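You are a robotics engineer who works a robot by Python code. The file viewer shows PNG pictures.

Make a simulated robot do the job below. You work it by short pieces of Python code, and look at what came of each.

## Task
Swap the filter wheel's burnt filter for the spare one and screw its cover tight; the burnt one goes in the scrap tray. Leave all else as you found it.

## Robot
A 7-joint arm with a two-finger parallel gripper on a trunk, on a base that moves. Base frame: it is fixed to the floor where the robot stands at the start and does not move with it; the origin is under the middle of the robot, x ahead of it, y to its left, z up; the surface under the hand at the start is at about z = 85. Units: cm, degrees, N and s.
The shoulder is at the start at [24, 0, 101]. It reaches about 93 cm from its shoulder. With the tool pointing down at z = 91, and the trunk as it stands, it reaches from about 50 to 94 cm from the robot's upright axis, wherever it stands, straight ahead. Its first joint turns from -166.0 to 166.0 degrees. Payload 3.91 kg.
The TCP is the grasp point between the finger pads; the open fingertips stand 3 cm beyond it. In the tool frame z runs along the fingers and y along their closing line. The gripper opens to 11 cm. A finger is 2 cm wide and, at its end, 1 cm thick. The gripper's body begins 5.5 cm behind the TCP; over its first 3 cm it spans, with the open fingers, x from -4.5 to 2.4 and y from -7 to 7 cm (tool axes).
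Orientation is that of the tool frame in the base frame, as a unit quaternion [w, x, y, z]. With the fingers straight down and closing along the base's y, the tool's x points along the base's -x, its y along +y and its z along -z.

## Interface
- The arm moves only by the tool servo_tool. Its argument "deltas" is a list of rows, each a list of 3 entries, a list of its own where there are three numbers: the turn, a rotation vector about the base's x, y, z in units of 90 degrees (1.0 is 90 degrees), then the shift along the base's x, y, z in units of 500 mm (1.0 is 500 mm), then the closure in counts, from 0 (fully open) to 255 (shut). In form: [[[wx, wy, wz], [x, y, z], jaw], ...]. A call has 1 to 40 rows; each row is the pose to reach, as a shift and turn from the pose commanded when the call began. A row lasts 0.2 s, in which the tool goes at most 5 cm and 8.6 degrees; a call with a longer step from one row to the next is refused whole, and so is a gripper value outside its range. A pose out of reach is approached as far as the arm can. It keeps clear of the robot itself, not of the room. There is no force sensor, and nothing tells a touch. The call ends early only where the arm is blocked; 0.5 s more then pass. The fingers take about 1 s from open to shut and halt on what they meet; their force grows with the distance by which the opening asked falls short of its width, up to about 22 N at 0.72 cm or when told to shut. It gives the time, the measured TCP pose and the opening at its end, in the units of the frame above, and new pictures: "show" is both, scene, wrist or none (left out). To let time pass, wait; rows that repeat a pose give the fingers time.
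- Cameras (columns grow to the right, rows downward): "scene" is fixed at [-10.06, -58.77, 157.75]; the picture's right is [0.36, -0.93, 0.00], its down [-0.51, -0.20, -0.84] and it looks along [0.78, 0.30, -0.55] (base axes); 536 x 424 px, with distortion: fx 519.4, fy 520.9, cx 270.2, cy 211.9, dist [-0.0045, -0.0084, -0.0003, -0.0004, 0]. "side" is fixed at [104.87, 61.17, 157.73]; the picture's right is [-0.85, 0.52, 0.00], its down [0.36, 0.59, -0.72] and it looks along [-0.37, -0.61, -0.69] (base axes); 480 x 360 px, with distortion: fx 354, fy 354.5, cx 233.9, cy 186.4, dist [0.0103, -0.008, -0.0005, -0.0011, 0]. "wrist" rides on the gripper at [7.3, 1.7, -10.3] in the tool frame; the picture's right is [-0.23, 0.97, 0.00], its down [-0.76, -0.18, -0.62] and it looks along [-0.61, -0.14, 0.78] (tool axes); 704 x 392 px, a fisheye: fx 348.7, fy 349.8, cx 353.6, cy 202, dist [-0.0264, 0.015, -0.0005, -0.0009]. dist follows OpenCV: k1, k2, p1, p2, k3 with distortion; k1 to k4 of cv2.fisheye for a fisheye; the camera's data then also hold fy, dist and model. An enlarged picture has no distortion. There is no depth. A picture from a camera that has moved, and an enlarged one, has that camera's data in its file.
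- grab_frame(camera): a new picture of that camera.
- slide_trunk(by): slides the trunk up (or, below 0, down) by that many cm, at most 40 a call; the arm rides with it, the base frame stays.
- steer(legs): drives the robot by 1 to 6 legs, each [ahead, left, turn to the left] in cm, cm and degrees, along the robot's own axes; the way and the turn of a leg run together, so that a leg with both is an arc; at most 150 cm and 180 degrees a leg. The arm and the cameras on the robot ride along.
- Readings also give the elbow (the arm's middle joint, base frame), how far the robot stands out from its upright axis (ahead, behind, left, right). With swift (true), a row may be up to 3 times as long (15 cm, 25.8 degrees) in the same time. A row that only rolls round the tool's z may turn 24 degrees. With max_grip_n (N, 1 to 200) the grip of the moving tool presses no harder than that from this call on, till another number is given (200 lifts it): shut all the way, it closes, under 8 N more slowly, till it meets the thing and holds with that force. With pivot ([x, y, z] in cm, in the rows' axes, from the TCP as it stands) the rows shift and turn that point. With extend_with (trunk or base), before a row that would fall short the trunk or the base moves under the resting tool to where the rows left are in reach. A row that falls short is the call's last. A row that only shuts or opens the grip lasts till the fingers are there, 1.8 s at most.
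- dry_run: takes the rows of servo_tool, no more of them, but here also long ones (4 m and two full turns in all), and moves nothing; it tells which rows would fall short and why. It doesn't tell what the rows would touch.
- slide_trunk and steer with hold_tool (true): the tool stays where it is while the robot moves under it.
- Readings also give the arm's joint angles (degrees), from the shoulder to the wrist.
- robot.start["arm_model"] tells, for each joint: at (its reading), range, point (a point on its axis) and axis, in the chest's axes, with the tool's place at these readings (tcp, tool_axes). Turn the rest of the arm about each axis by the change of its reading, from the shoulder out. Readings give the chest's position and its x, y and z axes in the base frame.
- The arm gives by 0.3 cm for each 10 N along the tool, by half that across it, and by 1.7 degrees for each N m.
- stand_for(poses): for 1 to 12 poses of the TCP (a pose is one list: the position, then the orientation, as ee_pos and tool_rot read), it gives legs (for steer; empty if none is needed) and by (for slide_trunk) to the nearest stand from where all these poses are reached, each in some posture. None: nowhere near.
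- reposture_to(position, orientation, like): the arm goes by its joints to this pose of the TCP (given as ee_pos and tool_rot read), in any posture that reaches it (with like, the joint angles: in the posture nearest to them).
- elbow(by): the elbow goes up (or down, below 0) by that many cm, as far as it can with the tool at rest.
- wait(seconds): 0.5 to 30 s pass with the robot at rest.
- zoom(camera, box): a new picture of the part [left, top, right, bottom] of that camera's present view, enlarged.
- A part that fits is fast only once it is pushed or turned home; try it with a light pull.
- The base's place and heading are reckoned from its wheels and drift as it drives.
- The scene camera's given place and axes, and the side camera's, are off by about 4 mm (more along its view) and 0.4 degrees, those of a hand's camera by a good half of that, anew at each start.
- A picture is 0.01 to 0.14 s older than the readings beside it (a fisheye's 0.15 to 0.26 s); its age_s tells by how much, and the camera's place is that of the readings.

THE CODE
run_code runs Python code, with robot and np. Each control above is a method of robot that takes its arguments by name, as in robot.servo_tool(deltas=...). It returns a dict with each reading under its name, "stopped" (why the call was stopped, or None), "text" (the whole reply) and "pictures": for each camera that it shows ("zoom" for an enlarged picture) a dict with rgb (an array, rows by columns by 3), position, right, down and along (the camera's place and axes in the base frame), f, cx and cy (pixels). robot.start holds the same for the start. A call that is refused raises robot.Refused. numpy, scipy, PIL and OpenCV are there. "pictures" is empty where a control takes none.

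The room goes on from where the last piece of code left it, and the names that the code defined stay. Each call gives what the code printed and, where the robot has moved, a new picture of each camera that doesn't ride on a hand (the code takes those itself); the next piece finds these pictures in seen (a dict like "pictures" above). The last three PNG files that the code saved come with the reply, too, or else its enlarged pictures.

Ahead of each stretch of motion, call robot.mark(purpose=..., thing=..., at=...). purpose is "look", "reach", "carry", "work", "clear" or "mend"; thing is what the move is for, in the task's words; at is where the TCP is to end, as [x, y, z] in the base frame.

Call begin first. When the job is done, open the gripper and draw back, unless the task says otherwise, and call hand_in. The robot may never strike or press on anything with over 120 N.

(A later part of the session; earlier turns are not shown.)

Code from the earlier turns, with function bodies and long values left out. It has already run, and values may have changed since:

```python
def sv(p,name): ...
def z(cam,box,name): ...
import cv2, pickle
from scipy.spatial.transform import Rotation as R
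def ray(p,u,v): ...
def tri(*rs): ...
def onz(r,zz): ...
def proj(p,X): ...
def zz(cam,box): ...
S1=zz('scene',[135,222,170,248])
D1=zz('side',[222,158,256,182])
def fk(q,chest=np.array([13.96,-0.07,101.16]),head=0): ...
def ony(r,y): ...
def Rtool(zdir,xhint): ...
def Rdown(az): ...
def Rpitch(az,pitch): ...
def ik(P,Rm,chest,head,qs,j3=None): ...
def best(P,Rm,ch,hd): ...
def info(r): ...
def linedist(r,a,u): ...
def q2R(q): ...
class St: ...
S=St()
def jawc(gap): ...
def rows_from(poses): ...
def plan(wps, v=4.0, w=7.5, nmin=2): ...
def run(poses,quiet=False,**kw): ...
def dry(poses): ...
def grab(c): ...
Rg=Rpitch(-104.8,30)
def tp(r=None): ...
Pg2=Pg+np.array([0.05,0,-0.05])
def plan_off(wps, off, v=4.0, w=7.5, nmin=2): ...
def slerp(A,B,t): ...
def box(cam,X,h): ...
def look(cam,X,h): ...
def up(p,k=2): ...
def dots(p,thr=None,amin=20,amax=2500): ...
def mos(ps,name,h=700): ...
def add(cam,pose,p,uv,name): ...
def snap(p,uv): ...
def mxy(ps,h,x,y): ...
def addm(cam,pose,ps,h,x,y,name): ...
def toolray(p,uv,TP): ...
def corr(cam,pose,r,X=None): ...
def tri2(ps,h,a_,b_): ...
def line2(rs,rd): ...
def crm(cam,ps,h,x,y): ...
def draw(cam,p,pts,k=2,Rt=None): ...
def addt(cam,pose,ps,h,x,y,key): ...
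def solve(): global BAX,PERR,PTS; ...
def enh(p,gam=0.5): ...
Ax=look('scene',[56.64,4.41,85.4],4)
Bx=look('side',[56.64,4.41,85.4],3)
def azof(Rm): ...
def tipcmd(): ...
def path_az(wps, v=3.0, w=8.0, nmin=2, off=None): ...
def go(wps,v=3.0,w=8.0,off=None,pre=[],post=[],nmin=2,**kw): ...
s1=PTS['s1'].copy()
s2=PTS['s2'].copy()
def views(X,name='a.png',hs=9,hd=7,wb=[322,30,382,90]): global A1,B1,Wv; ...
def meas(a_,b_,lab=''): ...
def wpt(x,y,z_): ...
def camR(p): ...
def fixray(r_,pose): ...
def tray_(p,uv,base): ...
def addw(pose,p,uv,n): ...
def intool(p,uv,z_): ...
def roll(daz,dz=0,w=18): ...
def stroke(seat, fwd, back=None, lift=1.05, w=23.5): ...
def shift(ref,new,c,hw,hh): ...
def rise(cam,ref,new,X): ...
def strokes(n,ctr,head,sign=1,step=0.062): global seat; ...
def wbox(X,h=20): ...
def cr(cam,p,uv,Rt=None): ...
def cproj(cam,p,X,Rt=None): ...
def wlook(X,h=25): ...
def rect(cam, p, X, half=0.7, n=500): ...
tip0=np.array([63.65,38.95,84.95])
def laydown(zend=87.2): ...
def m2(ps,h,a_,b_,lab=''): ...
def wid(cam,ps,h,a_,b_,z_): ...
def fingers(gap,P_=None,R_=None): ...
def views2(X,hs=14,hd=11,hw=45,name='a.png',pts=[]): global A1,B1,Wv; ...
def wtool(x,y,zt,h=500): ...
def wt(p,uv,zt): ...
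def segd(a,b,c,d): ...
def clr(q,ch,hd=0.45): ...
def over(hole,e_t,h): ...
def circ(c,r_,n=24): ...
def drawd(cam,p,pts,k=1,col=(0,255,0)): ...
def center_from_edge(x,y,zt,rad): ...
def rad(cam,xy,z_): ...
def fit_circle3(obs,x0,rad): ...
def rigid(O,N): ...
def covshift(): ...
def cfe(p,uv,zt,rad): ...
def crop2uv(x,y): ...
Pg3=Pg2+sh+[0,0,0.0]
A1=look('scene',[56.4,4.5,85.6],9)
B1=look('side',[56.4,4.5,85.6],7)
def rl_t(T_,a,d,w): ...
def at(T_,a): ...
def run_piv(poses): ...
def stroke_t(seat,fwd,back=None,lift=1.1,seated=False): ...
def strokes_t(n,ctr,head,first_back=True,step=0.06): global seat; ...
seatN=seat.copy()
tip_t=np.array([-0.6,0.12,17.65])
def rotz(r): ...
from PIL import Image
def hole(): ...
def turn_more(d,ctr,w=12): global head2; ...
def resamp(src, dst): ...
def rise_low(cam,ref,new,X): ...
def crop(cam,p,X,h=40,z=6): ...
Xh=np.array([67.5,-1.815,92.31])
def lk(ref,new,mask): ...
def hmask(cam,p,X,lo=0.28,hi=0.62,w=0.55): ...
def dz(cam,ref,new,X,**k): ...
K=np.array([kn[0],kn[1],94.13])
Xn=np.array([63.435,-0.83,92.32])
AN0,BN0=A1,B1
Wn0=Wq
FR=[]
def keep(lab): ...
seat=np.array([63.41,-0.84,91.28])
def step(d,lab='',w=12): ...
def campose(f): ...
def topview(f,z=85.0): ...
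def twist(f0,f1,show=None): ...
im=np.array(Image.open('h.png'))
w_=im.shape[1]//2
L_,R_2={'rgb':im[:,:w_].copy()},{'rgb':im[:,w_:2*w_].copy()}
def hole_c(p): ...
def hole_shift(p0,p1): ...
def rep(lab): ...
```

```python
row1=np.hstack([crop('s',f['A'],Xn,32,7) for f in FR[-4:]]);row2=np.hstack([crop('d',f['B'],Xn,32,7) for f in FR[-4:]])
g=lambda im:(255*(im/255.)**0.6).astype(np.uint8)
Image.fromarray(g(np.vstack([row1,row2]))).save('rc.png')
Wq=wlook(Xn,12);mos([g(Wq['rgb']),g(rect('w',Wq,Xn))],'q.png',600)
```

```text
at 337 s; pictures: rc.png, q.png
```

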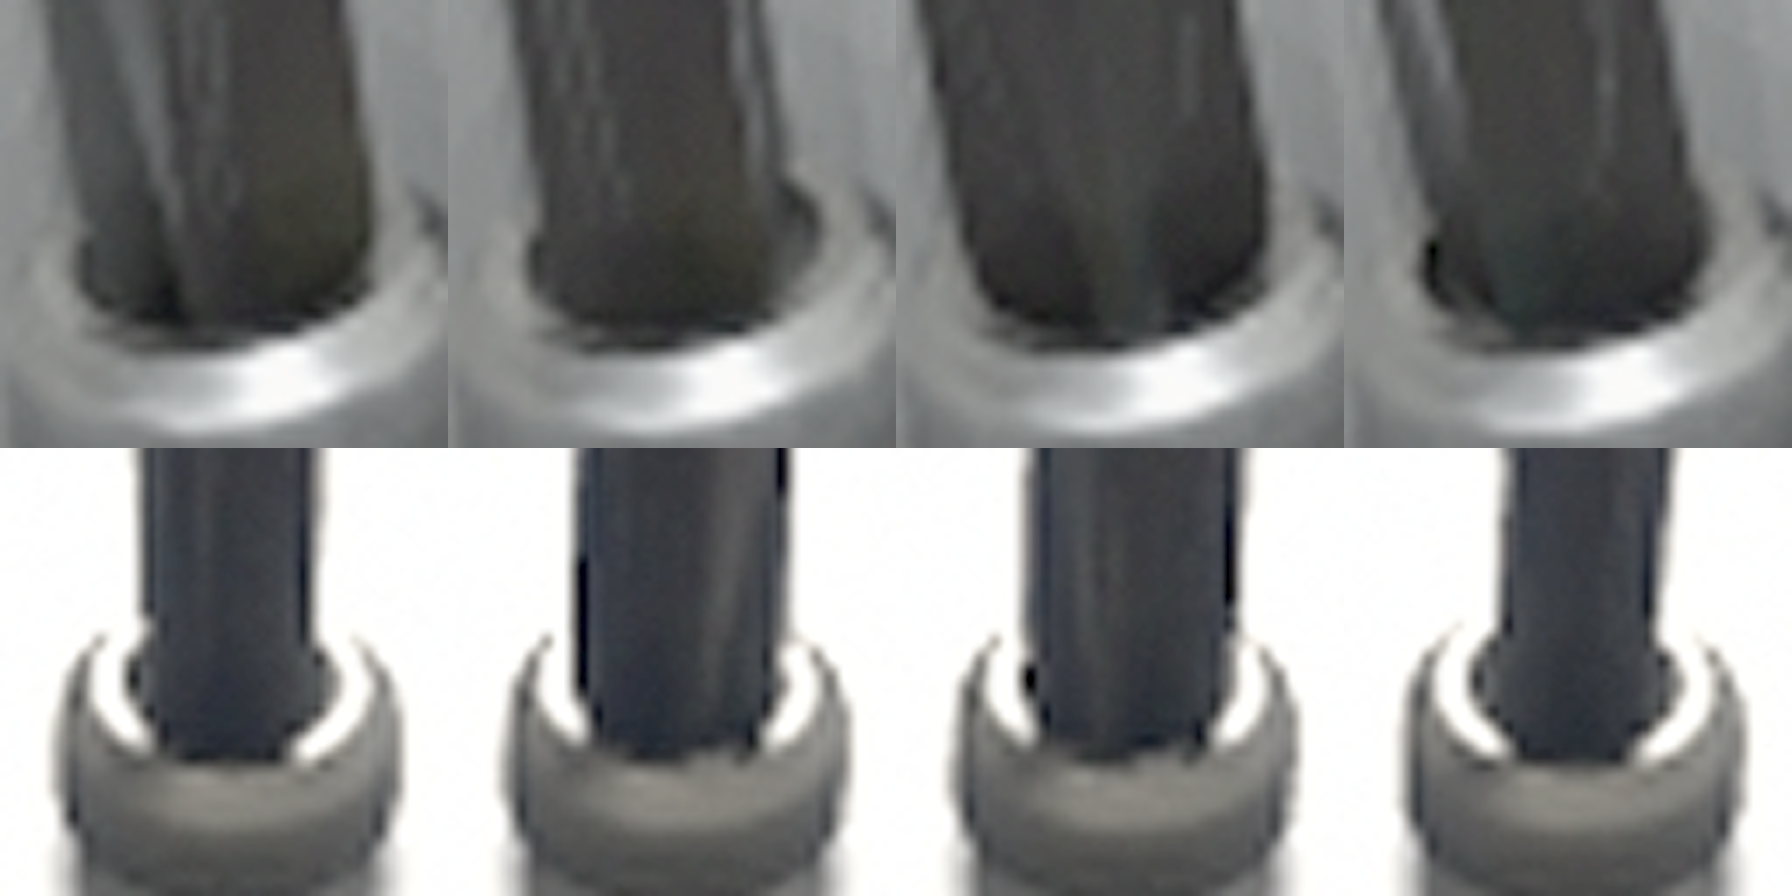

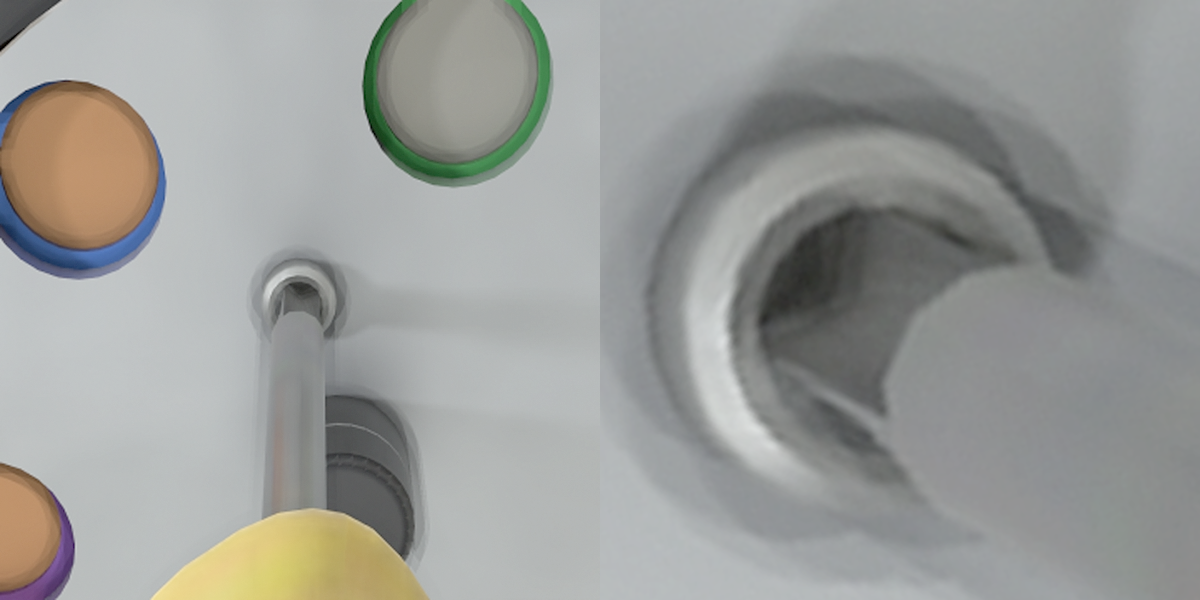

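```python
import types
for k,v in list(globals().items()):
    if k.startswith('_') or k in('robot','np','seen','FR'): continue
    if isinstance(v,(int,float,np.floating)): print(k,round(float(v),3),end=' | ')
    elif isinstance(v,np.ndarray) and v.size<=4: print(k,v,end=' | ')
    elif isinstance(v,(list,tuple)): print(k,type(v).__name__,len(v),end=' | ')
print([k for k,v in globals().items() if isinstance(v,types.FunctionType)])
mos([Ax,Bx],'old1.png',450)
```

```text
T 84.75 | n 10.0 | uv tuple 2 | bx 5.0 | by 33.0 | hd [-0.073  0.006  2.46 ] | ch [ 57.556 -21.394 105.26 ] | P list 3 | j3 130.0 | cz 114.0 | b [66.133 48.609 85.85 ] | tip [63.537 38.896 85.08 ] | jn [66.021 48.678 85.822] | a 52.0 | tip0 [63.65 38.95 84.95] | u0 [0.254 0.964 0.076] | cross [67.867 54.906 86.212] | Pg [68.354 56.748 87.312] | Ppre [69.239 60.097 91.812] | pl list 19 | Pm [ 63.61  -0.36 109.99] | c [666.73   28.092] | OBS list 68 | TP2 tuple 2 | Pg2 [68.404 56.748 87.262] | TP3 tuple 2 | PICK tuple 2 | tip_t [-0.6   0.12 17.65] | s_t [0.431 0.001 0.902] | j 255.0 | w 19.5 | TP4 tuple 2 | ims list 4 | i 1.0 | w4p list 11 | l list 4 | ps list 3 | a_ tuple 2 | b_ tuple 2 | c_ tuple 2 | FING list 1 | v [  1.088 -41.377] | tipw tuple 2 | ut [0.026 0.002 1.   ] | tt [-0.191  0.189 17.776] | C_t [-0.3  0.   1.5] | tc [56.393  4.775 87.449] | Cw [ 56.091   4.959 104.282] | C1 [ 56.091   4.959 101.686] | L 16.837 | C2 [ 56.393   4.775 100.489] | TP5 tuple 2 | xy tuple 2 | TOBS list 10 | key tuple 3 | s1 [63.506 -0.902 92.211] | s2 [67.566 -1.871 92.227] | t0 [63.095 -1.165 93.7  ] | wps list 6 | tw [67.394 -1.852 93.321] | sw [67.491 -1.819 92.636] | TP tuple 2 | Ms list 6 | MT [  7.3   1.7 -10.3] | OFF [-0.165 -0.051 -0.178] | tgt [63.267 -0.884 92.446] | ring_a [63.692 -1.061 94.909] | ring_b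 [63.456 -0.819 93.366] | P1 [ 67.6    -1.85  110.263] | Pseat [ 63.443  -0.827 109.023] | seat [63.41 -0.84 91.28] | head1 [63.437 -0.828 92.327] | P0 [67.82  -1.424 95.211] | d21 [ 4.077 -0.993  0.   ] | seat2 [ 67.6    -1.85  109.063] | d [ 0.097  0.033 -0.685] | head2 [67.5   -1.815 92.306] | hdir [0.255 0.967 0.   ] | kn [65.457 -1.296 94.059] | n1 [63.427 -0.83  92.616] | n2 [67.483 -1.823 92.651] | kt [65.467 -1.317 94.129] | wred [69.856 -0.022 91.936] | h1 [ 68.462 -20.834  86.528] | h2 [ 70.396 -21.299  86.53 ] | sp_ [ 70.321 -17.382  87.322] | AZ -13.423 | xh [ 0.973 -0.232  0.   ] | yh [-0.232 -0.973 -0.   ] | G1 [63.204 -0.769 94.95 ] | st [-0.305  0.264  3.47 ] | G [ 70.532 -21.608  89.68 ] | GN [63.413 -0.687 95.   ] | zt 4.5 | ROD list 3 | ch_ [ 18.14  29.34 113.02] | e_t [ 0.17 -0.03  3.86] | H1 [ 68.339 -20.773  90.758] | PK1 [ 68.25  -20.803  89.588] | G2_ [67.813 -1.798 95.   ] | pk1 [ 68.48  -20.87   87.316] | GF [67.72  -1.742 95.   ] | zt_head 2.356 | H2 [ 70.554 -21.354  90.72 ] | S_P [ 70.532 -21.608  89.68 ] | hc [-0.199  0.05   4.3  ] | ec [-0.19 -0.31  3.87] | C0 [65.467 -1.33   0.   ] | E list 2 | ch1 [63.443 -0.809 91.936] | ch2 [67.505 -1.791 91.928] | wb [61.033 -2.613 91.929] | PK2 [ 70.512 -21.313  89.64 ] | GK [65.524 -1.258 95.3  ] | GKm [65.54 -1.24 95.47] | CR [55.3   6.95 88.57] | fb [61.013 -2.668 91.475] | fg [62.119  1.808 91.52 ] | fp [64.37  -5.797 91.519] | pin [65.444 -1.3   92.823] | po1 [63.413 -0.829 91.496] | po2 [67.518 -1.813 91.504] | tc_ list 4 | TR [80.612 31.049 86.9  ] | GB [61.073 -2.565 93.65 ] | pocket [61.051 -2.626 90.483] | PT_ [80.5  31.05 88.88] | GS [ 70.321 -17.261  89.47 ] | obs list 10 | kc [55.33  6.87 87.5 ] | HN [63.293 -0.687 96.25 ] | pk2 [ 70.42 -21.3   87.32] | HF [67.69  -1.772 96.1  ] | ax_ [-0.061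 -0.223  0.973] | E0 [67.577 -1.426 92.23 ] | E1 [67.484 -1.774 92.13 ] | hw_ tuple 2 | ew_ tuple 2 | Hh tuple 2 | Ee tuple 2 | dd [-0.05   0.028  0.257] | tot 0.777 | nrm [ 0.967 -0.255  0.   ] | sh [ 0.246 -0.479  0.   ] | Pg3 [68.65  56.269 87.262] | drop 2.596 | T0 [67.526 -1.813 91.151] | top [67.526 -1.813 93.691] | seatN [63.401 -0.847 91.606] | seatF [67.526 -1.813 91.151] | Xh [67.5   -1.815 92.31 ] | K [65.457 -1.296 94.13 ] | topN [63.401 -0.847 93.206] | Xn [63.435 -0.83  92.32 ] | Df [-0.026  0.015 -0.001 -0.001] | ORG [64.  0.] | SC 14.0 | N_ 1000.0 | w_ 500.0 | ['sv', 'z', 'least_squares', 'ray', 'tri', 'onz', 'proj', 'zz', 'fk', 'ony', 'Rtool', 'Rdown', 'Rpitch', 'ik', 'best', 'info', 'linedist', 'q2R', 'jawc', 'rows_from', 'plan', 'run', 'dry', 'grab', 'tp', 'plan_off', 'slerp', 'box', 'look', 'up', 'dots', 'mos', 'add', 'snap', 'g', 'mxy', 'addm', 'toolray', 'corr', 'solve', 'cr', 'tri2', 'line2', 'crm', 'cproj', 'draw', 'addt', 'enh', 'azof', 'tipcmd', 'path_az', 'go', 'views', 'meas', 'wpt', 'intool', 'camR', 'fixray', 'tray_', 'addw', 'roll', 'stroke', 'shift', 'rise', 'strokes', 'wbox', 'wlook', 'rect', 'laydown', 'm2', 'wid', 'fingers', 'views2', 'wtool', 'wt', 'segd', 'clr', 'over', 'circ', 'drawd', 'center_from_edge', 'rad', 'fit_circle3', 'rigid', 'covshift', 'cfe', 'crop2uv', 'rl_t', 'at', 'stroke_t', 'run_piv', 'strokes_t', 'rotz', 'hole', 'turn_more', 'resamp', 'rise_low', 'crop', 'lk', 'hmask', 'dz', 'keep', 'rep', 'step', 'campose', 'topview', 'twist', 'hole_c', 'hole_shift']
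at 337 s; pictures: old1.png
```

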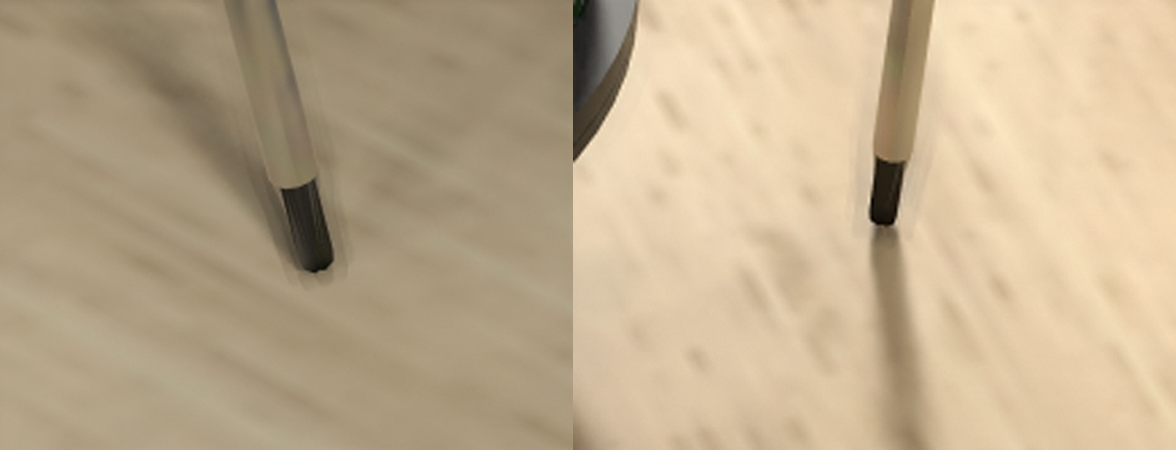

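```python
def fresh(lab):
    S.last=robot.wait(seconds=0.5);r=S.last
    keep(lab);FR[-1]['wz']=zz('wrist',[262,0,458,112]);print(lab,'settled rot',rotz(r),'j7',r['joint angles'][6],'err',np.array(r['ee_pos'])-S.P)
fresh('245f')
step(-20,'265',w=10);fresh('265f')
print(twist(FR[-3],FR[-1],'tw.png'))
```

```text
245f settled rot [ 0.101 -0.127  0.256] j7 97.9 err [-0.088  0.022  0.6  ]
265 t 338.1 az -213 err [ 0.019 -0.026  0.57 ] j7 117.5 rot [ 0.077 -0.142  0.59 ] None hole (array([-0.07, -0.29]), 33)
     (-0.0301, array([0.13, 1.84]), 8.9) (-0.0163, array([-0.  ,  0.67]), 40.6)
265f settled rot [ 0.187 -0.175  0.117] j7 117.9 err [ 0.019 -0.036  0.57 ]
(array([-0.05 , -0.102,  0.133]), array([-0.01,  0.01, -0.01]), 'n', 369, 416, 'sd', 0.011)
at 339 s; pictures: scene, side, c.png, tw.png
```

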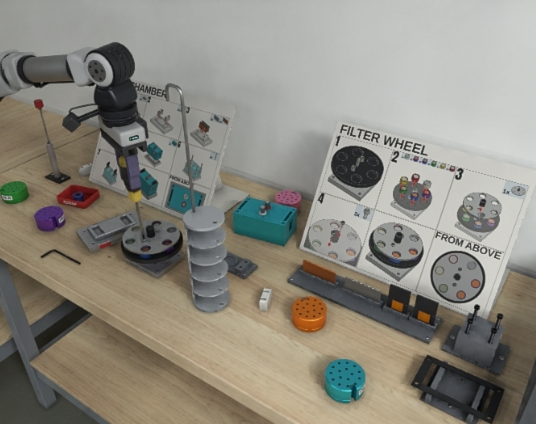

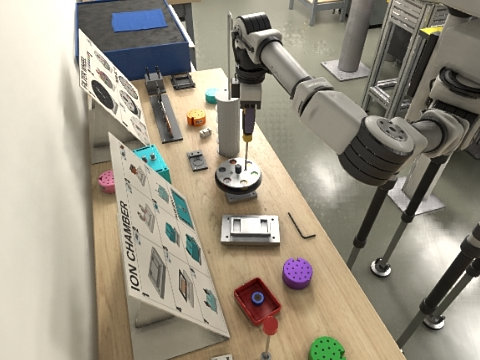

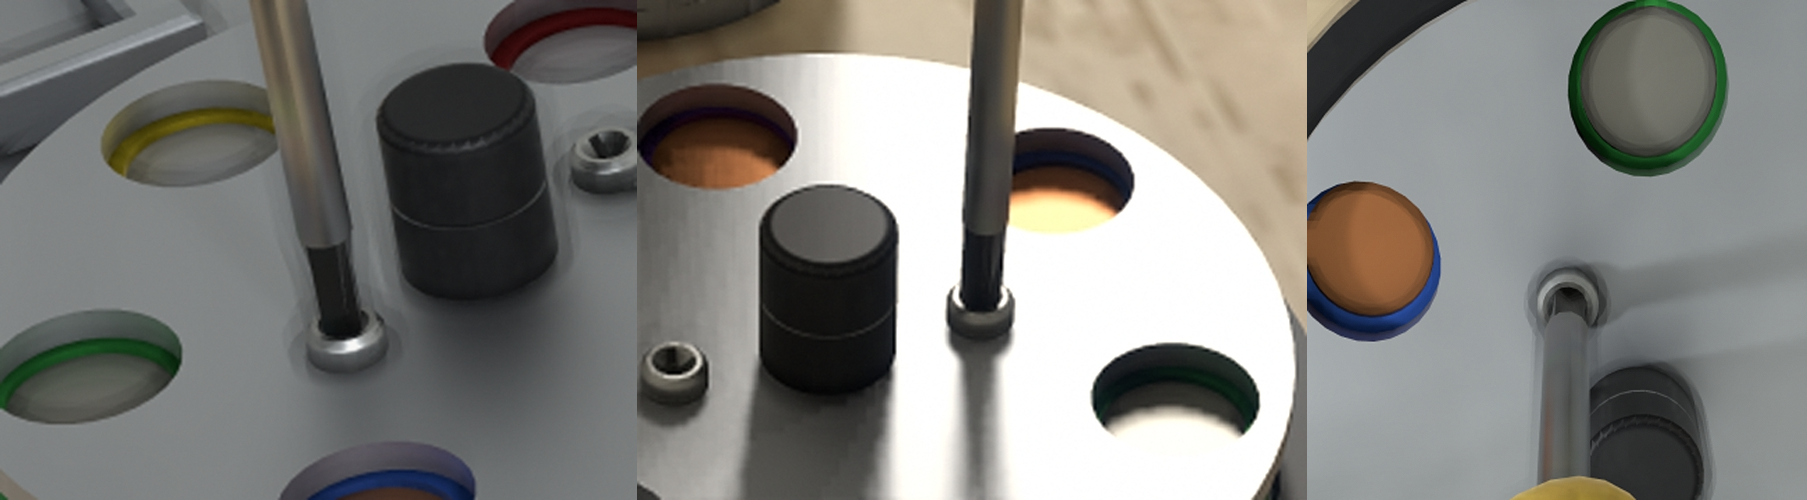

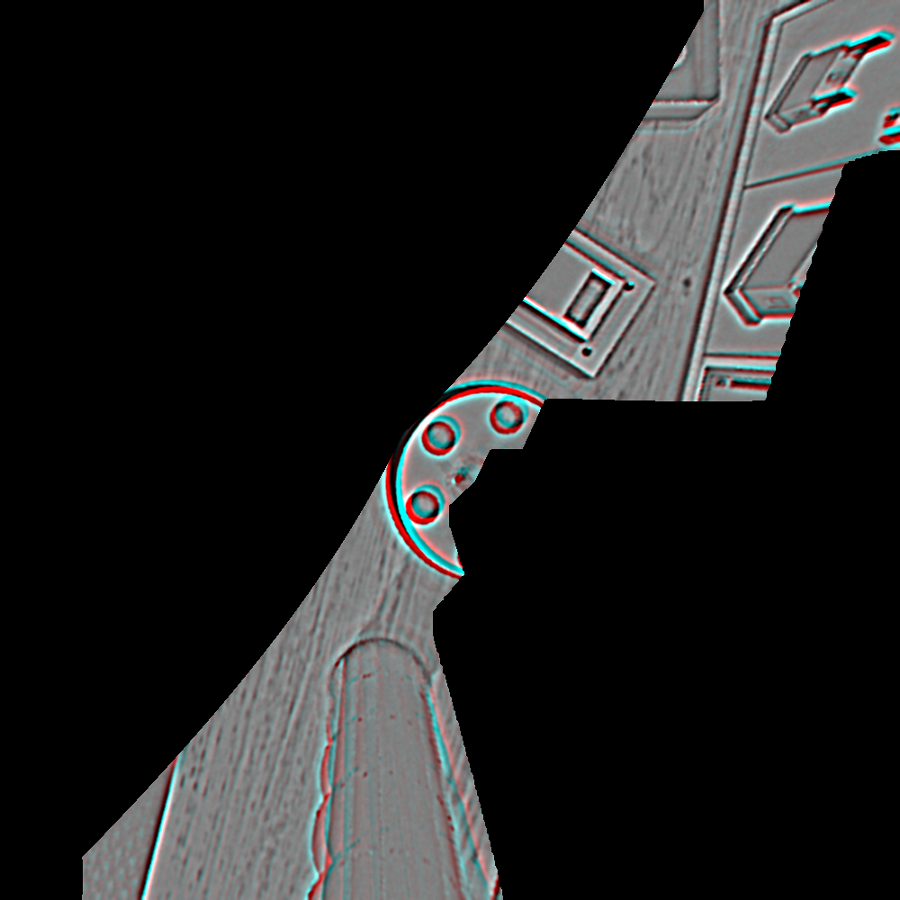

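```python
T0,a=tipcmd(),S.az
run([at(T0+[0,0,0.7],a),at(T0+[0,0,1.6],a),at(T0+[0,0,2.3],a),at(T0+[0,0,2.5],a)])
views(s1+[0,0,0.9],'c.png');fresh('up');views(s1+[0,0,0.9],'c.png');AN1,BN1=A1,B1
print(twist(FR[-2],FR[-1]))
Wq=wlook(Xn,12);Wn1=Wq
mos([rect('w',Wn0,Xn),rect('w',Wq,Xn)],'q.png',600)
On_s,On_d=resamp(S1,A1),resamp(D1,B1)
mos([crop('s',On_s,Xn),crop('s',A1,Xn),crop('d',On_d,Xn),crop('d',B1,Xn)],'cmp3.png',480)
print('vs first',rise('s',On_s,A1,Xn),rise('d',On_d,B1,Xn));print('vs AN0',rise('s',AN0,A1,Xn),rise('d',BN0,B1,Xn))
```

```text
t 339.7 pos [62.87, -0.72, 111.62] rot [0.0, 0.283, 0.959, 0.002] gap 3.35 stop None
  q [-14.7, 105.8, 73.3, 104.3, 70.3, 101.8, 118.5] elbow [62.07, 34.59, 123.79] chest [18.02, 29.48, 112.83] base [4.12, 29.44, -0.5]
  err [ 0.029 -0.106  0.19 ] [ 0.22  -0.065  0.117]
up settled rot [ 0.11  -0.033  0.117] j7 118.5 err [ 0.059 -0.106  0.15 ]
(array([ 0.088, -0.048, -0.301]), array([ 0.11, -0.1 , -0.  ]), 'n', 487, 610, 'sd', 0.005)
vs first (np.float64(-0.022044918888059473), np.float32(0.9824036)) (np.float64(-0.01002360568955847), np.float32(0.97808665))
vs AN0 (np.float64(-0.03580757306681993), np.float32(0.90767246)) (np.float64(-0.03157585096944887), np.float32(0.98225594))
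at 340 s; pictures: scene, side, c.png, q.png, cmp3.png
```

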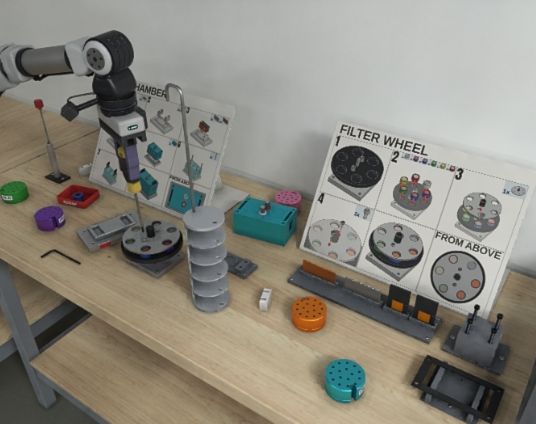

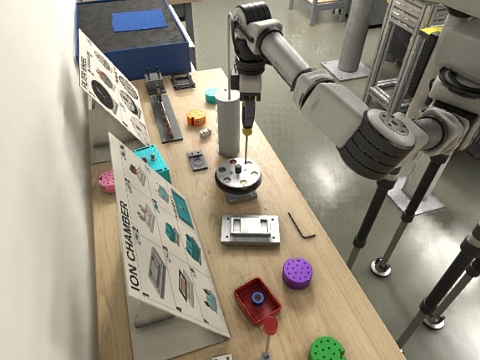

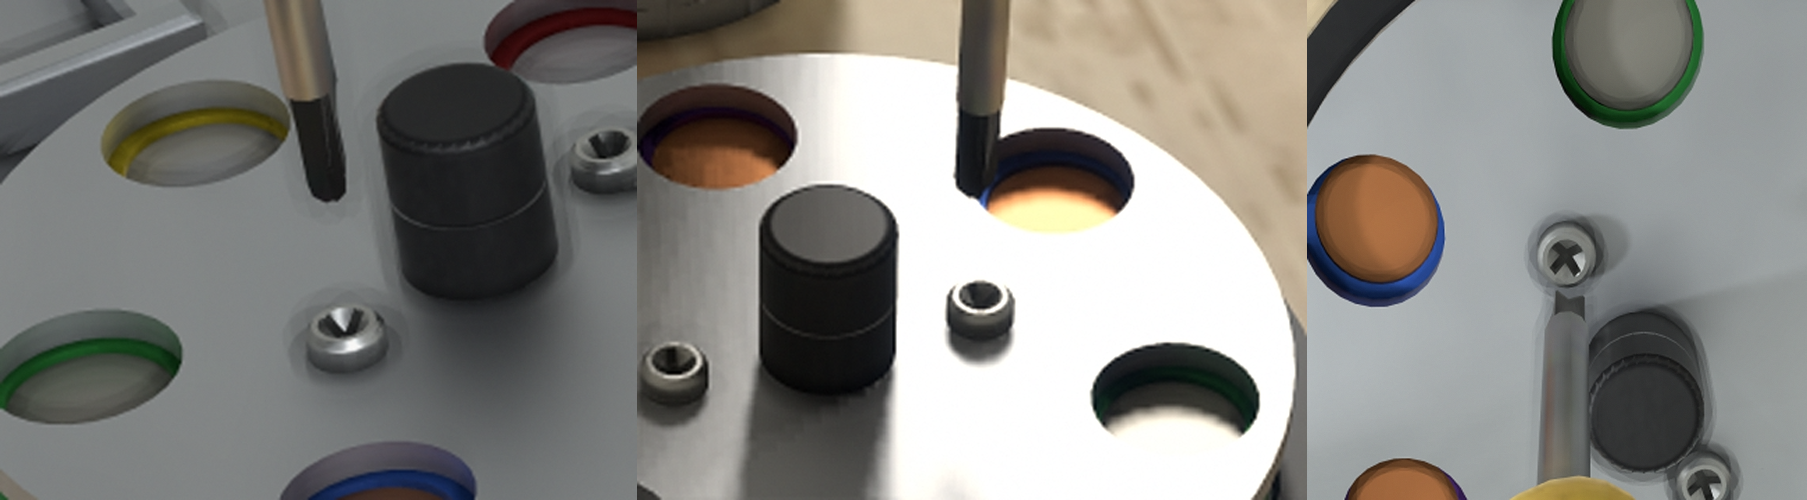

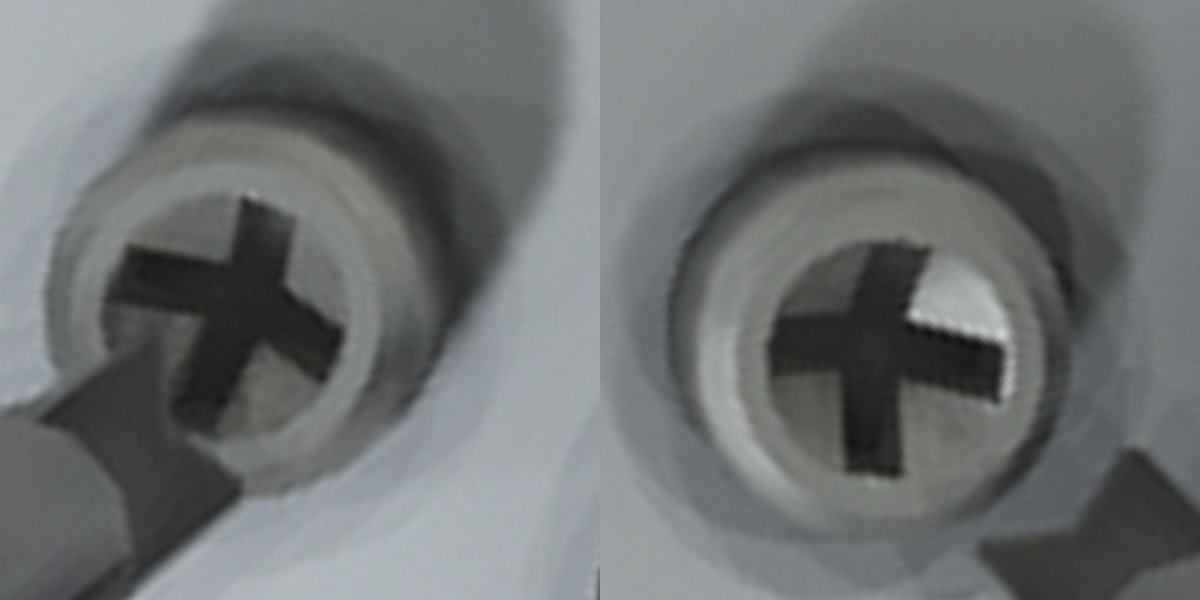

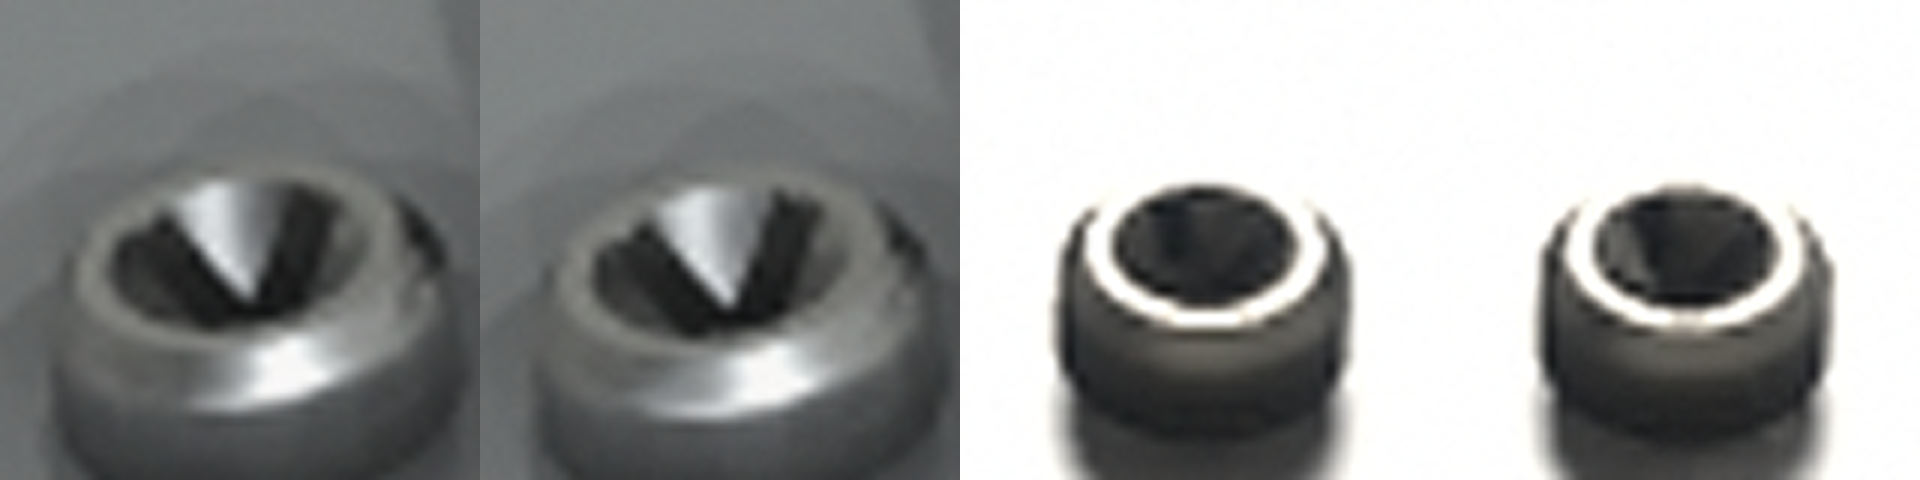

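```python
def sh3(refs,news,X,ks,kd):
    rows=[];rhs=[]
    for cam,a0,a1,k in(('s',refs[0],news[0],ks),('d',refs[1],news[1],kd)):
        m,v=hmask(cam,a0,X,**k);m&=cv2.erode((a0['rgb'].sum(2)>0).astype(np.uint8),np.ones((9,9),np.uint8))>0
        m[:4]=m[-4:]=False;m[:,:4]=m[:,-4:]=False
        d,e=lk(a0,a1,m);c=cproj(cam,a0,X);J=np.array([cproj(cam,a0,X+u*0.1)-c for u in np.eye(3)]).T/0.1
        rows.append(J);rhs.append(d)
    J=np.vstack(rows);d=np.concatenate(rhs);x=np.linalg.lstsq(J,d,rcond=None)[0];return np.round(x,4).tolist(),np.round(J@x-d,2).tolist()
# pictures centred on the wheel, now and at the start
Cs,Cd=look('scene',K-[0,0,1.2],11),look('side',K-[0,0,1.2],8)
refs=(resamp(S1,Cs),resamp(D1,Cd))
print('knob',sh3(refs,(Cs,Cd),K,dict(lo=-0.8,hi=1.5,w=1.4),dict(lo=-1.3,hi=1.5,w=1.6)))
print('near',sh3(refs,(Cs,Cd),Xn,dict(lo=0.15,hi=0.75,w=0.6),dict(lo=0.2,hi=0.8,w=0.8)))
print('far',sh3(refs,(Cs,Cd),Xh,dict(lo=0.15,hi=0.75,w=0.6),dict(lo=0.2,hi=0.8,w=0.8)))
mos([refs[0],Cs],'k1.png',500);mos([refs[1],Cd],'k2.png',500)
```

```text
knob ([0.0233, 0.0274, -0.0033], [-0.09, 0.04, -0.12, -0.04])
near ([-0.0047, -0.002, -0.0145], [0.07, -0.03, 0.1, 0.03])
far ([-0.0033, 0.0008, -0.0096], [0.12, -0.06, 0.17, 0.06])
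at 340 s; pictures: k1.png, k2.png
```

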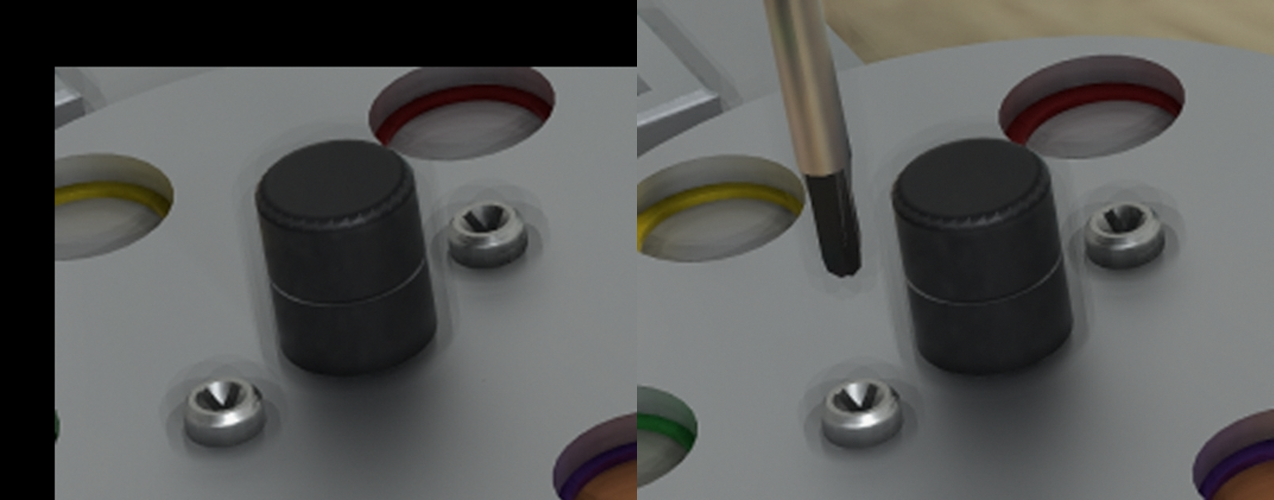

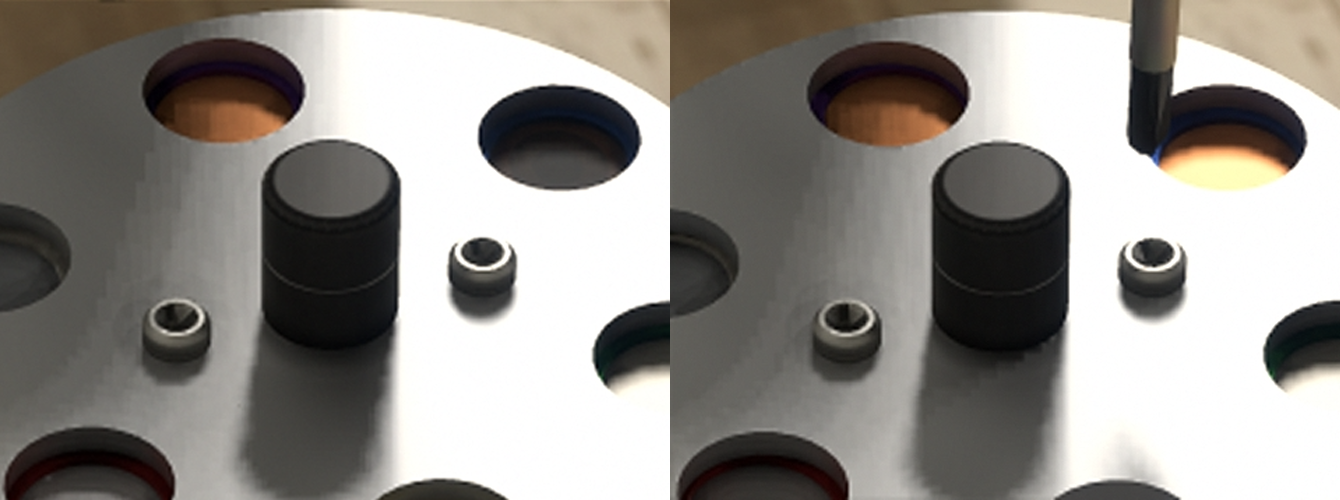

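```python
T0,a=tipcmd(),S.az
pl=rl_t(T0,a,101,18);a+=101
pl+=[at(seatN+[0,0,1.2],a),at(seatN+[0,0,0.6],a),at(seatN+[0,0,0.15],a),at(seatN+[0,0,-0.15],a),at(seat,a)]+rl_t(seat,a,-56,10);a-=56;pl+=[pl[-1]]
run(pl,quiet=True);S.az=a;rep('n+45')
```

```text
n+45 t 344.3 az -168 err [-0.108 -0.068  0.54 ] j7 72.8 rot [-0.126  0.102  0.857] None hole (array([-0.07, -0.1 ]), 41)
     (-0.0323, array([0.26, 1.96]), 9.0) (-0.0155, array([-0.03,  0.64]), 39.3)
at 344 s; pictures: scene, side, c.png
```

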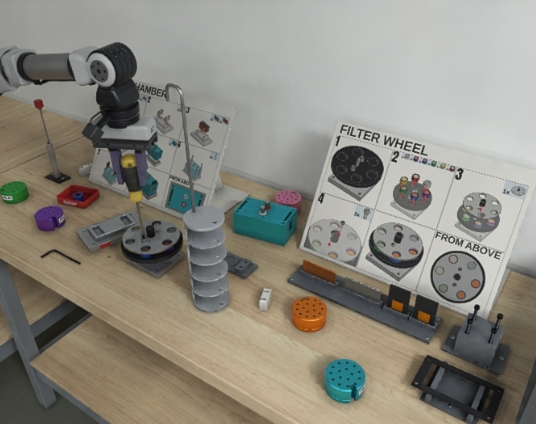

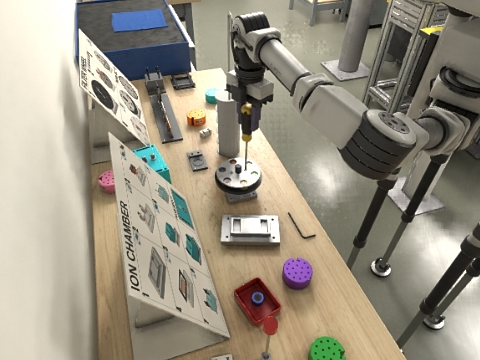

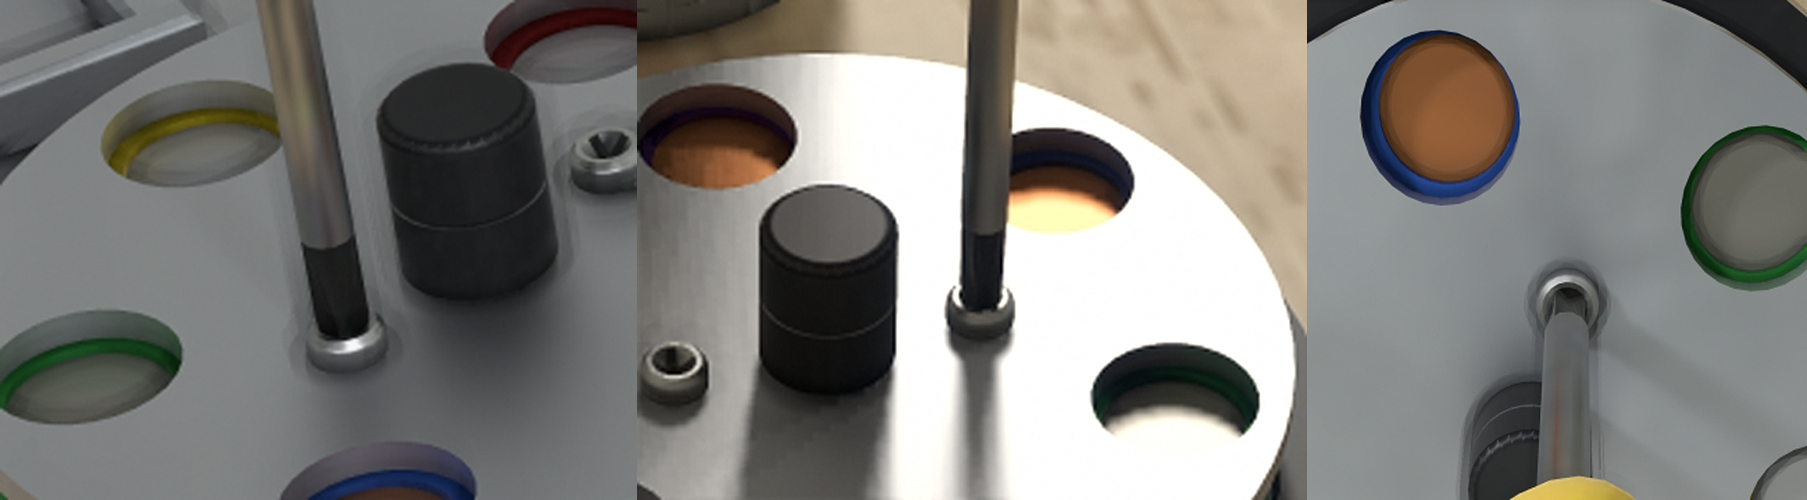

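```python
seatF2=np.array([67.526,-1.813,91.21])
robot.mark(purpose="reach",thing="far screw of the filter wheel's cover",at=list(map(float,at(seatF2,-125)[0])))
T0,a=tipcmd(),S.az
pl0=[at(T0+[0,0,0.7],a),at(T0+[0,0,1.7],a),at(T0+[0,0,2.8],a+5),at(np.array([63.7,-0.9,94.8]),a+12),at(np.array([64.7,-1.15,95.0]),a+19),at(np.array([66.0,-1.45,95.0]),a+26),at(np.array([67.1,-1.72,94.8]),a+33),at(np.array([67.5,-1.81,94.2]),a+39),at(np.array([67.526,-1.813,93.5]),-125),at(np.array([67.526,-1.813,93.3]),-125),at(np.array([67.526,-1.813,93.3]),-125)]
run(pl0);S.az=-125
views(s2+[0,0,0.9],'c.png');AF4,BF4=A1,B1
Wq=wlook(Xh,12);Wq2=wlook(Xn,12)
mos([rect('w',Wq2,Xn),rect('w',Wq,Xh)],'q.png',600)
```

```text
t 346.6 pos [67.3, -2.34, 111.21] rot [-0.002, -0.461, 0.887, -0.001] gap 3.35 stop None
  q [-12.7, 111.1, 81.3, 95.3, 68.0, 95.9, 39.1] elbow [61.67, 33.21, 126.24] chest [17.99, 29.29, 112.91] base [4.12, 29.44, -0.5]
  err [0.02  0.033 0.26 ] [-0.208  0.15  -0.076]
at 347 s; pictures: scene, side, c.png, q.png
```

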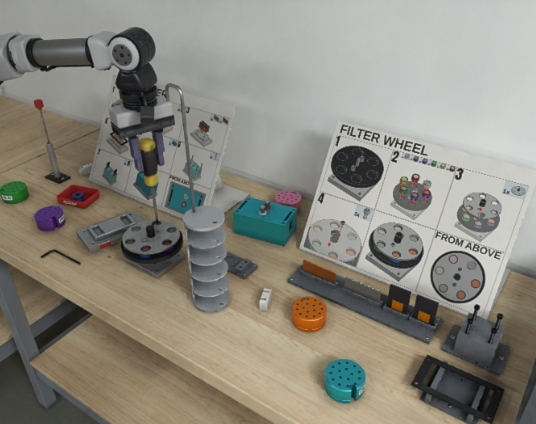

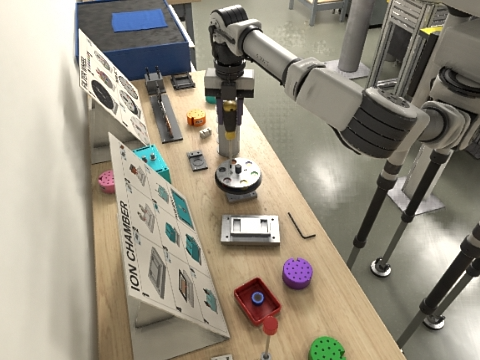

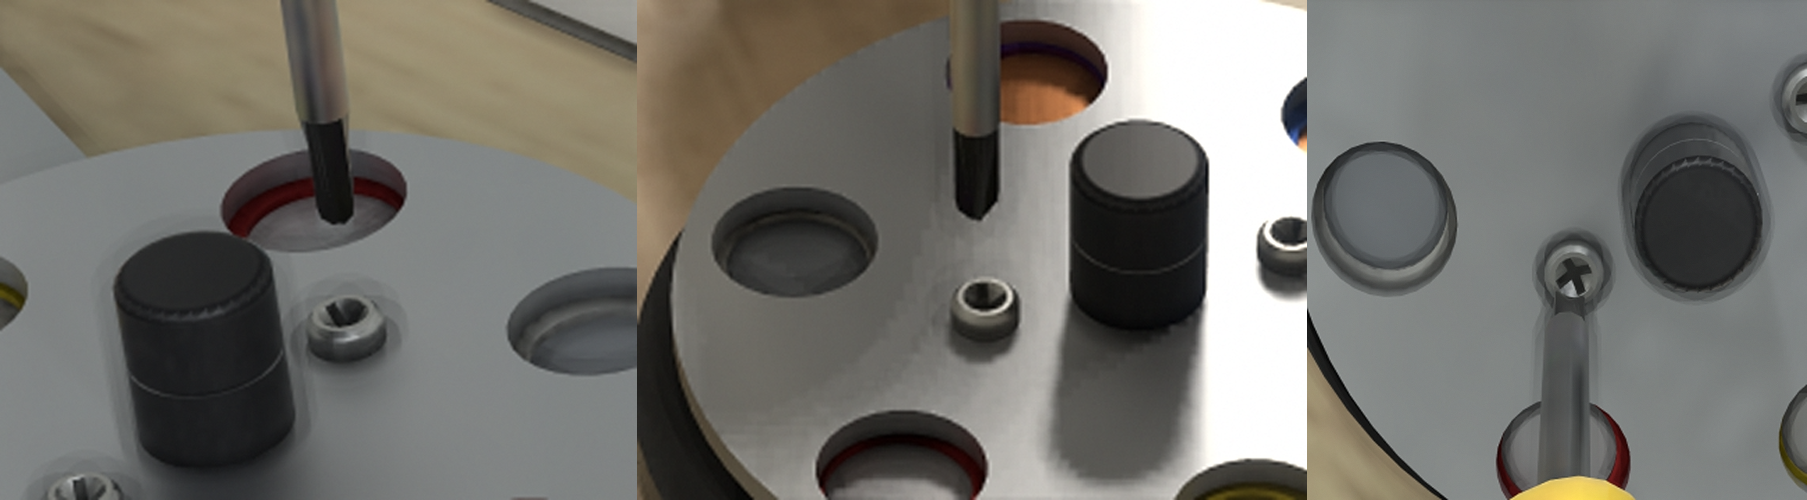

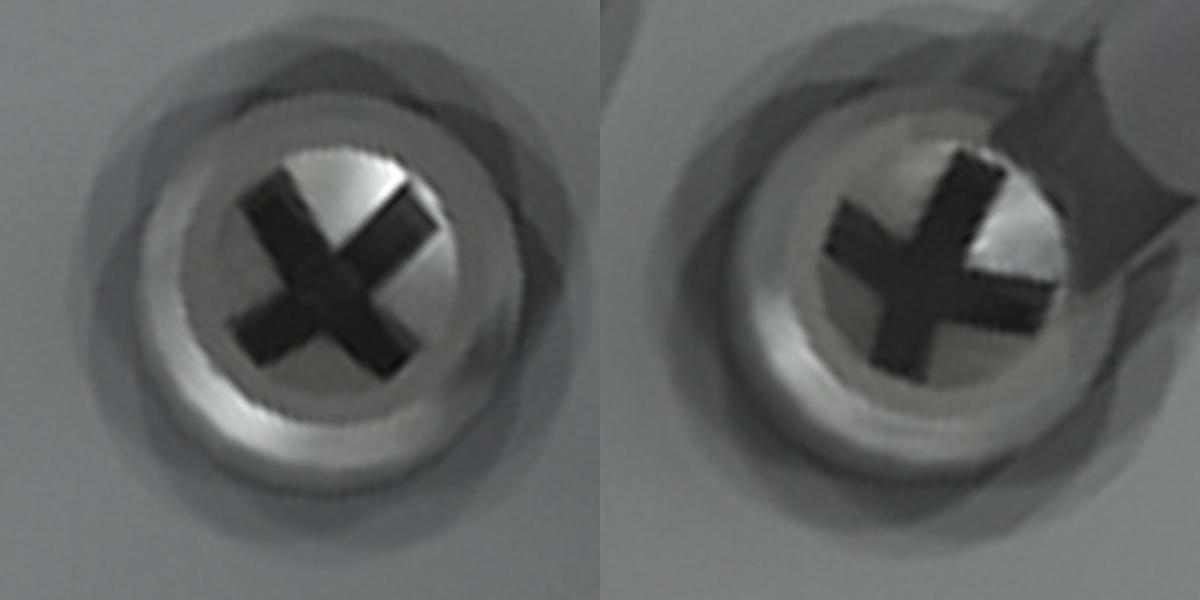

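```python
robot.mark(purpose="work",thing="far screw of the filter wheel's cover",at=list(map(float,at(seatF2,-196)[0])))
seat=seatF2;a=S.az
pl=[at(seat+[0,0,1.4],a),at(seat+[0,0,0.8],a),at(seat+[0,0,0.35],a),at(seat,a)]+rl_t(seat,a,-71,10);a-=71;pl+=[pl[-1]]
r=run(pl,quiet=True);S.az=a
print('t',r['time_s'],'err',np.array(r['ee_pos'])-S.P,'j7',r['joint angles'][6],'rot',rotz(r),r['stopped'],hole_shift(L_,hole()))
views(s2+[0,0,0.9],'c.png')
```

```text
t 349.6 err [-0.096  0.103  0.61 ] j7 106.6 rot [-0.227  0.032  0.712] None (array([-0.11,  0.1 ]), 35)
at 350 s; pictures: scene, side, c.png
```

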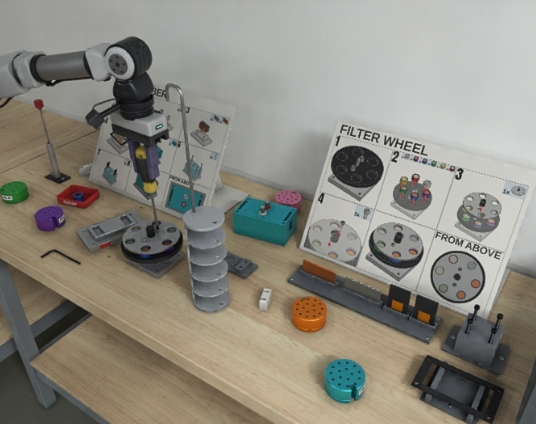

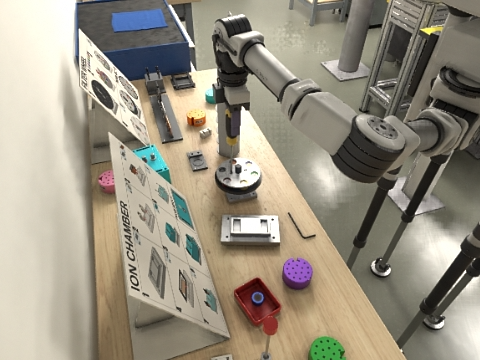

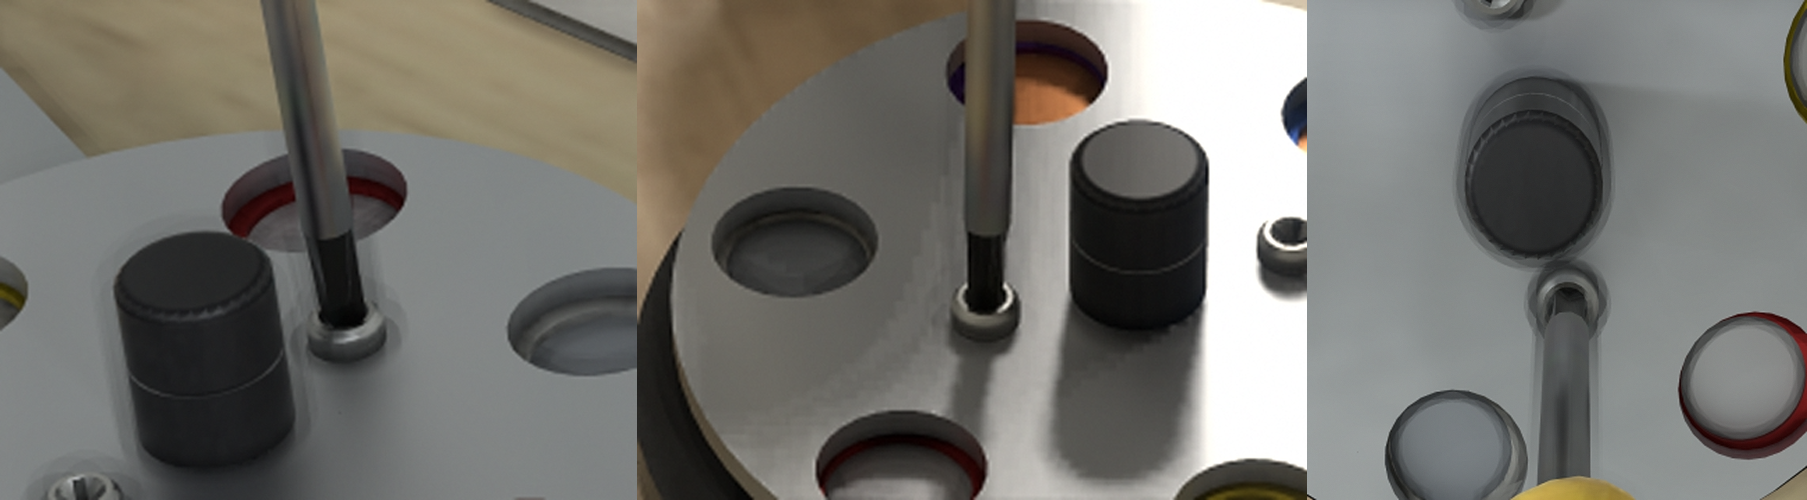

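```python
pl=rl_t(seat,S.az,-18,9);pl+=[pl[-1]]
r=run(pl,quiet=True);S.az-=18
print('t',r['time_s'],'err',np.array(r['ee_pos'])-S.P,'j7',r['joint angles'][6],'rot',rotz(r),r['stopped'],hole_shift(L_,hole()))
views(s2+[0,0,0.9],'c.png')
print(Rg,azof(Rg),np.degrees(np.arcsin(-Rg[2,2])),Pg3,Pg2,tip0)
t0=tipcmd();a=S.az
wps=[(t0+[0,0,1.6],Rpitch(a,90),255),(t0+[0,0.3,3.6],Rpitch(a+5,90),255),([66.5,10,96.5],Rpitch(-170,84),255),([64.5,24,94.5],Rpitch(-128,63),255),([63.7,36.5,88.5],Rpitch(-107,36),255),(tip0+[0,0,0.5],Rg,255)]
PL=plan_off(wps,tip_t,v=4,w=8);print(len(PL));print(dry(PL))
```

```text
t 350.6 err [-0.181  0.177  0.73 ] j7 125.1 rot [-0.11   0.034  0.755] None (array([-0.35,  0.11]), 34)
[[-0.128 -0.967 -0.221]
 [-0.483  0.255 -0.837]
 [ 0.866  0.    -0.5  ]] -104.8 29.999999999999996 [68.65  56.269 87.262] [68.404 56.748 87.262] [63.65 38.95 84.95]
21
21 every row is in reach
None
at 351 s; pictures: scene, side, c.png
```

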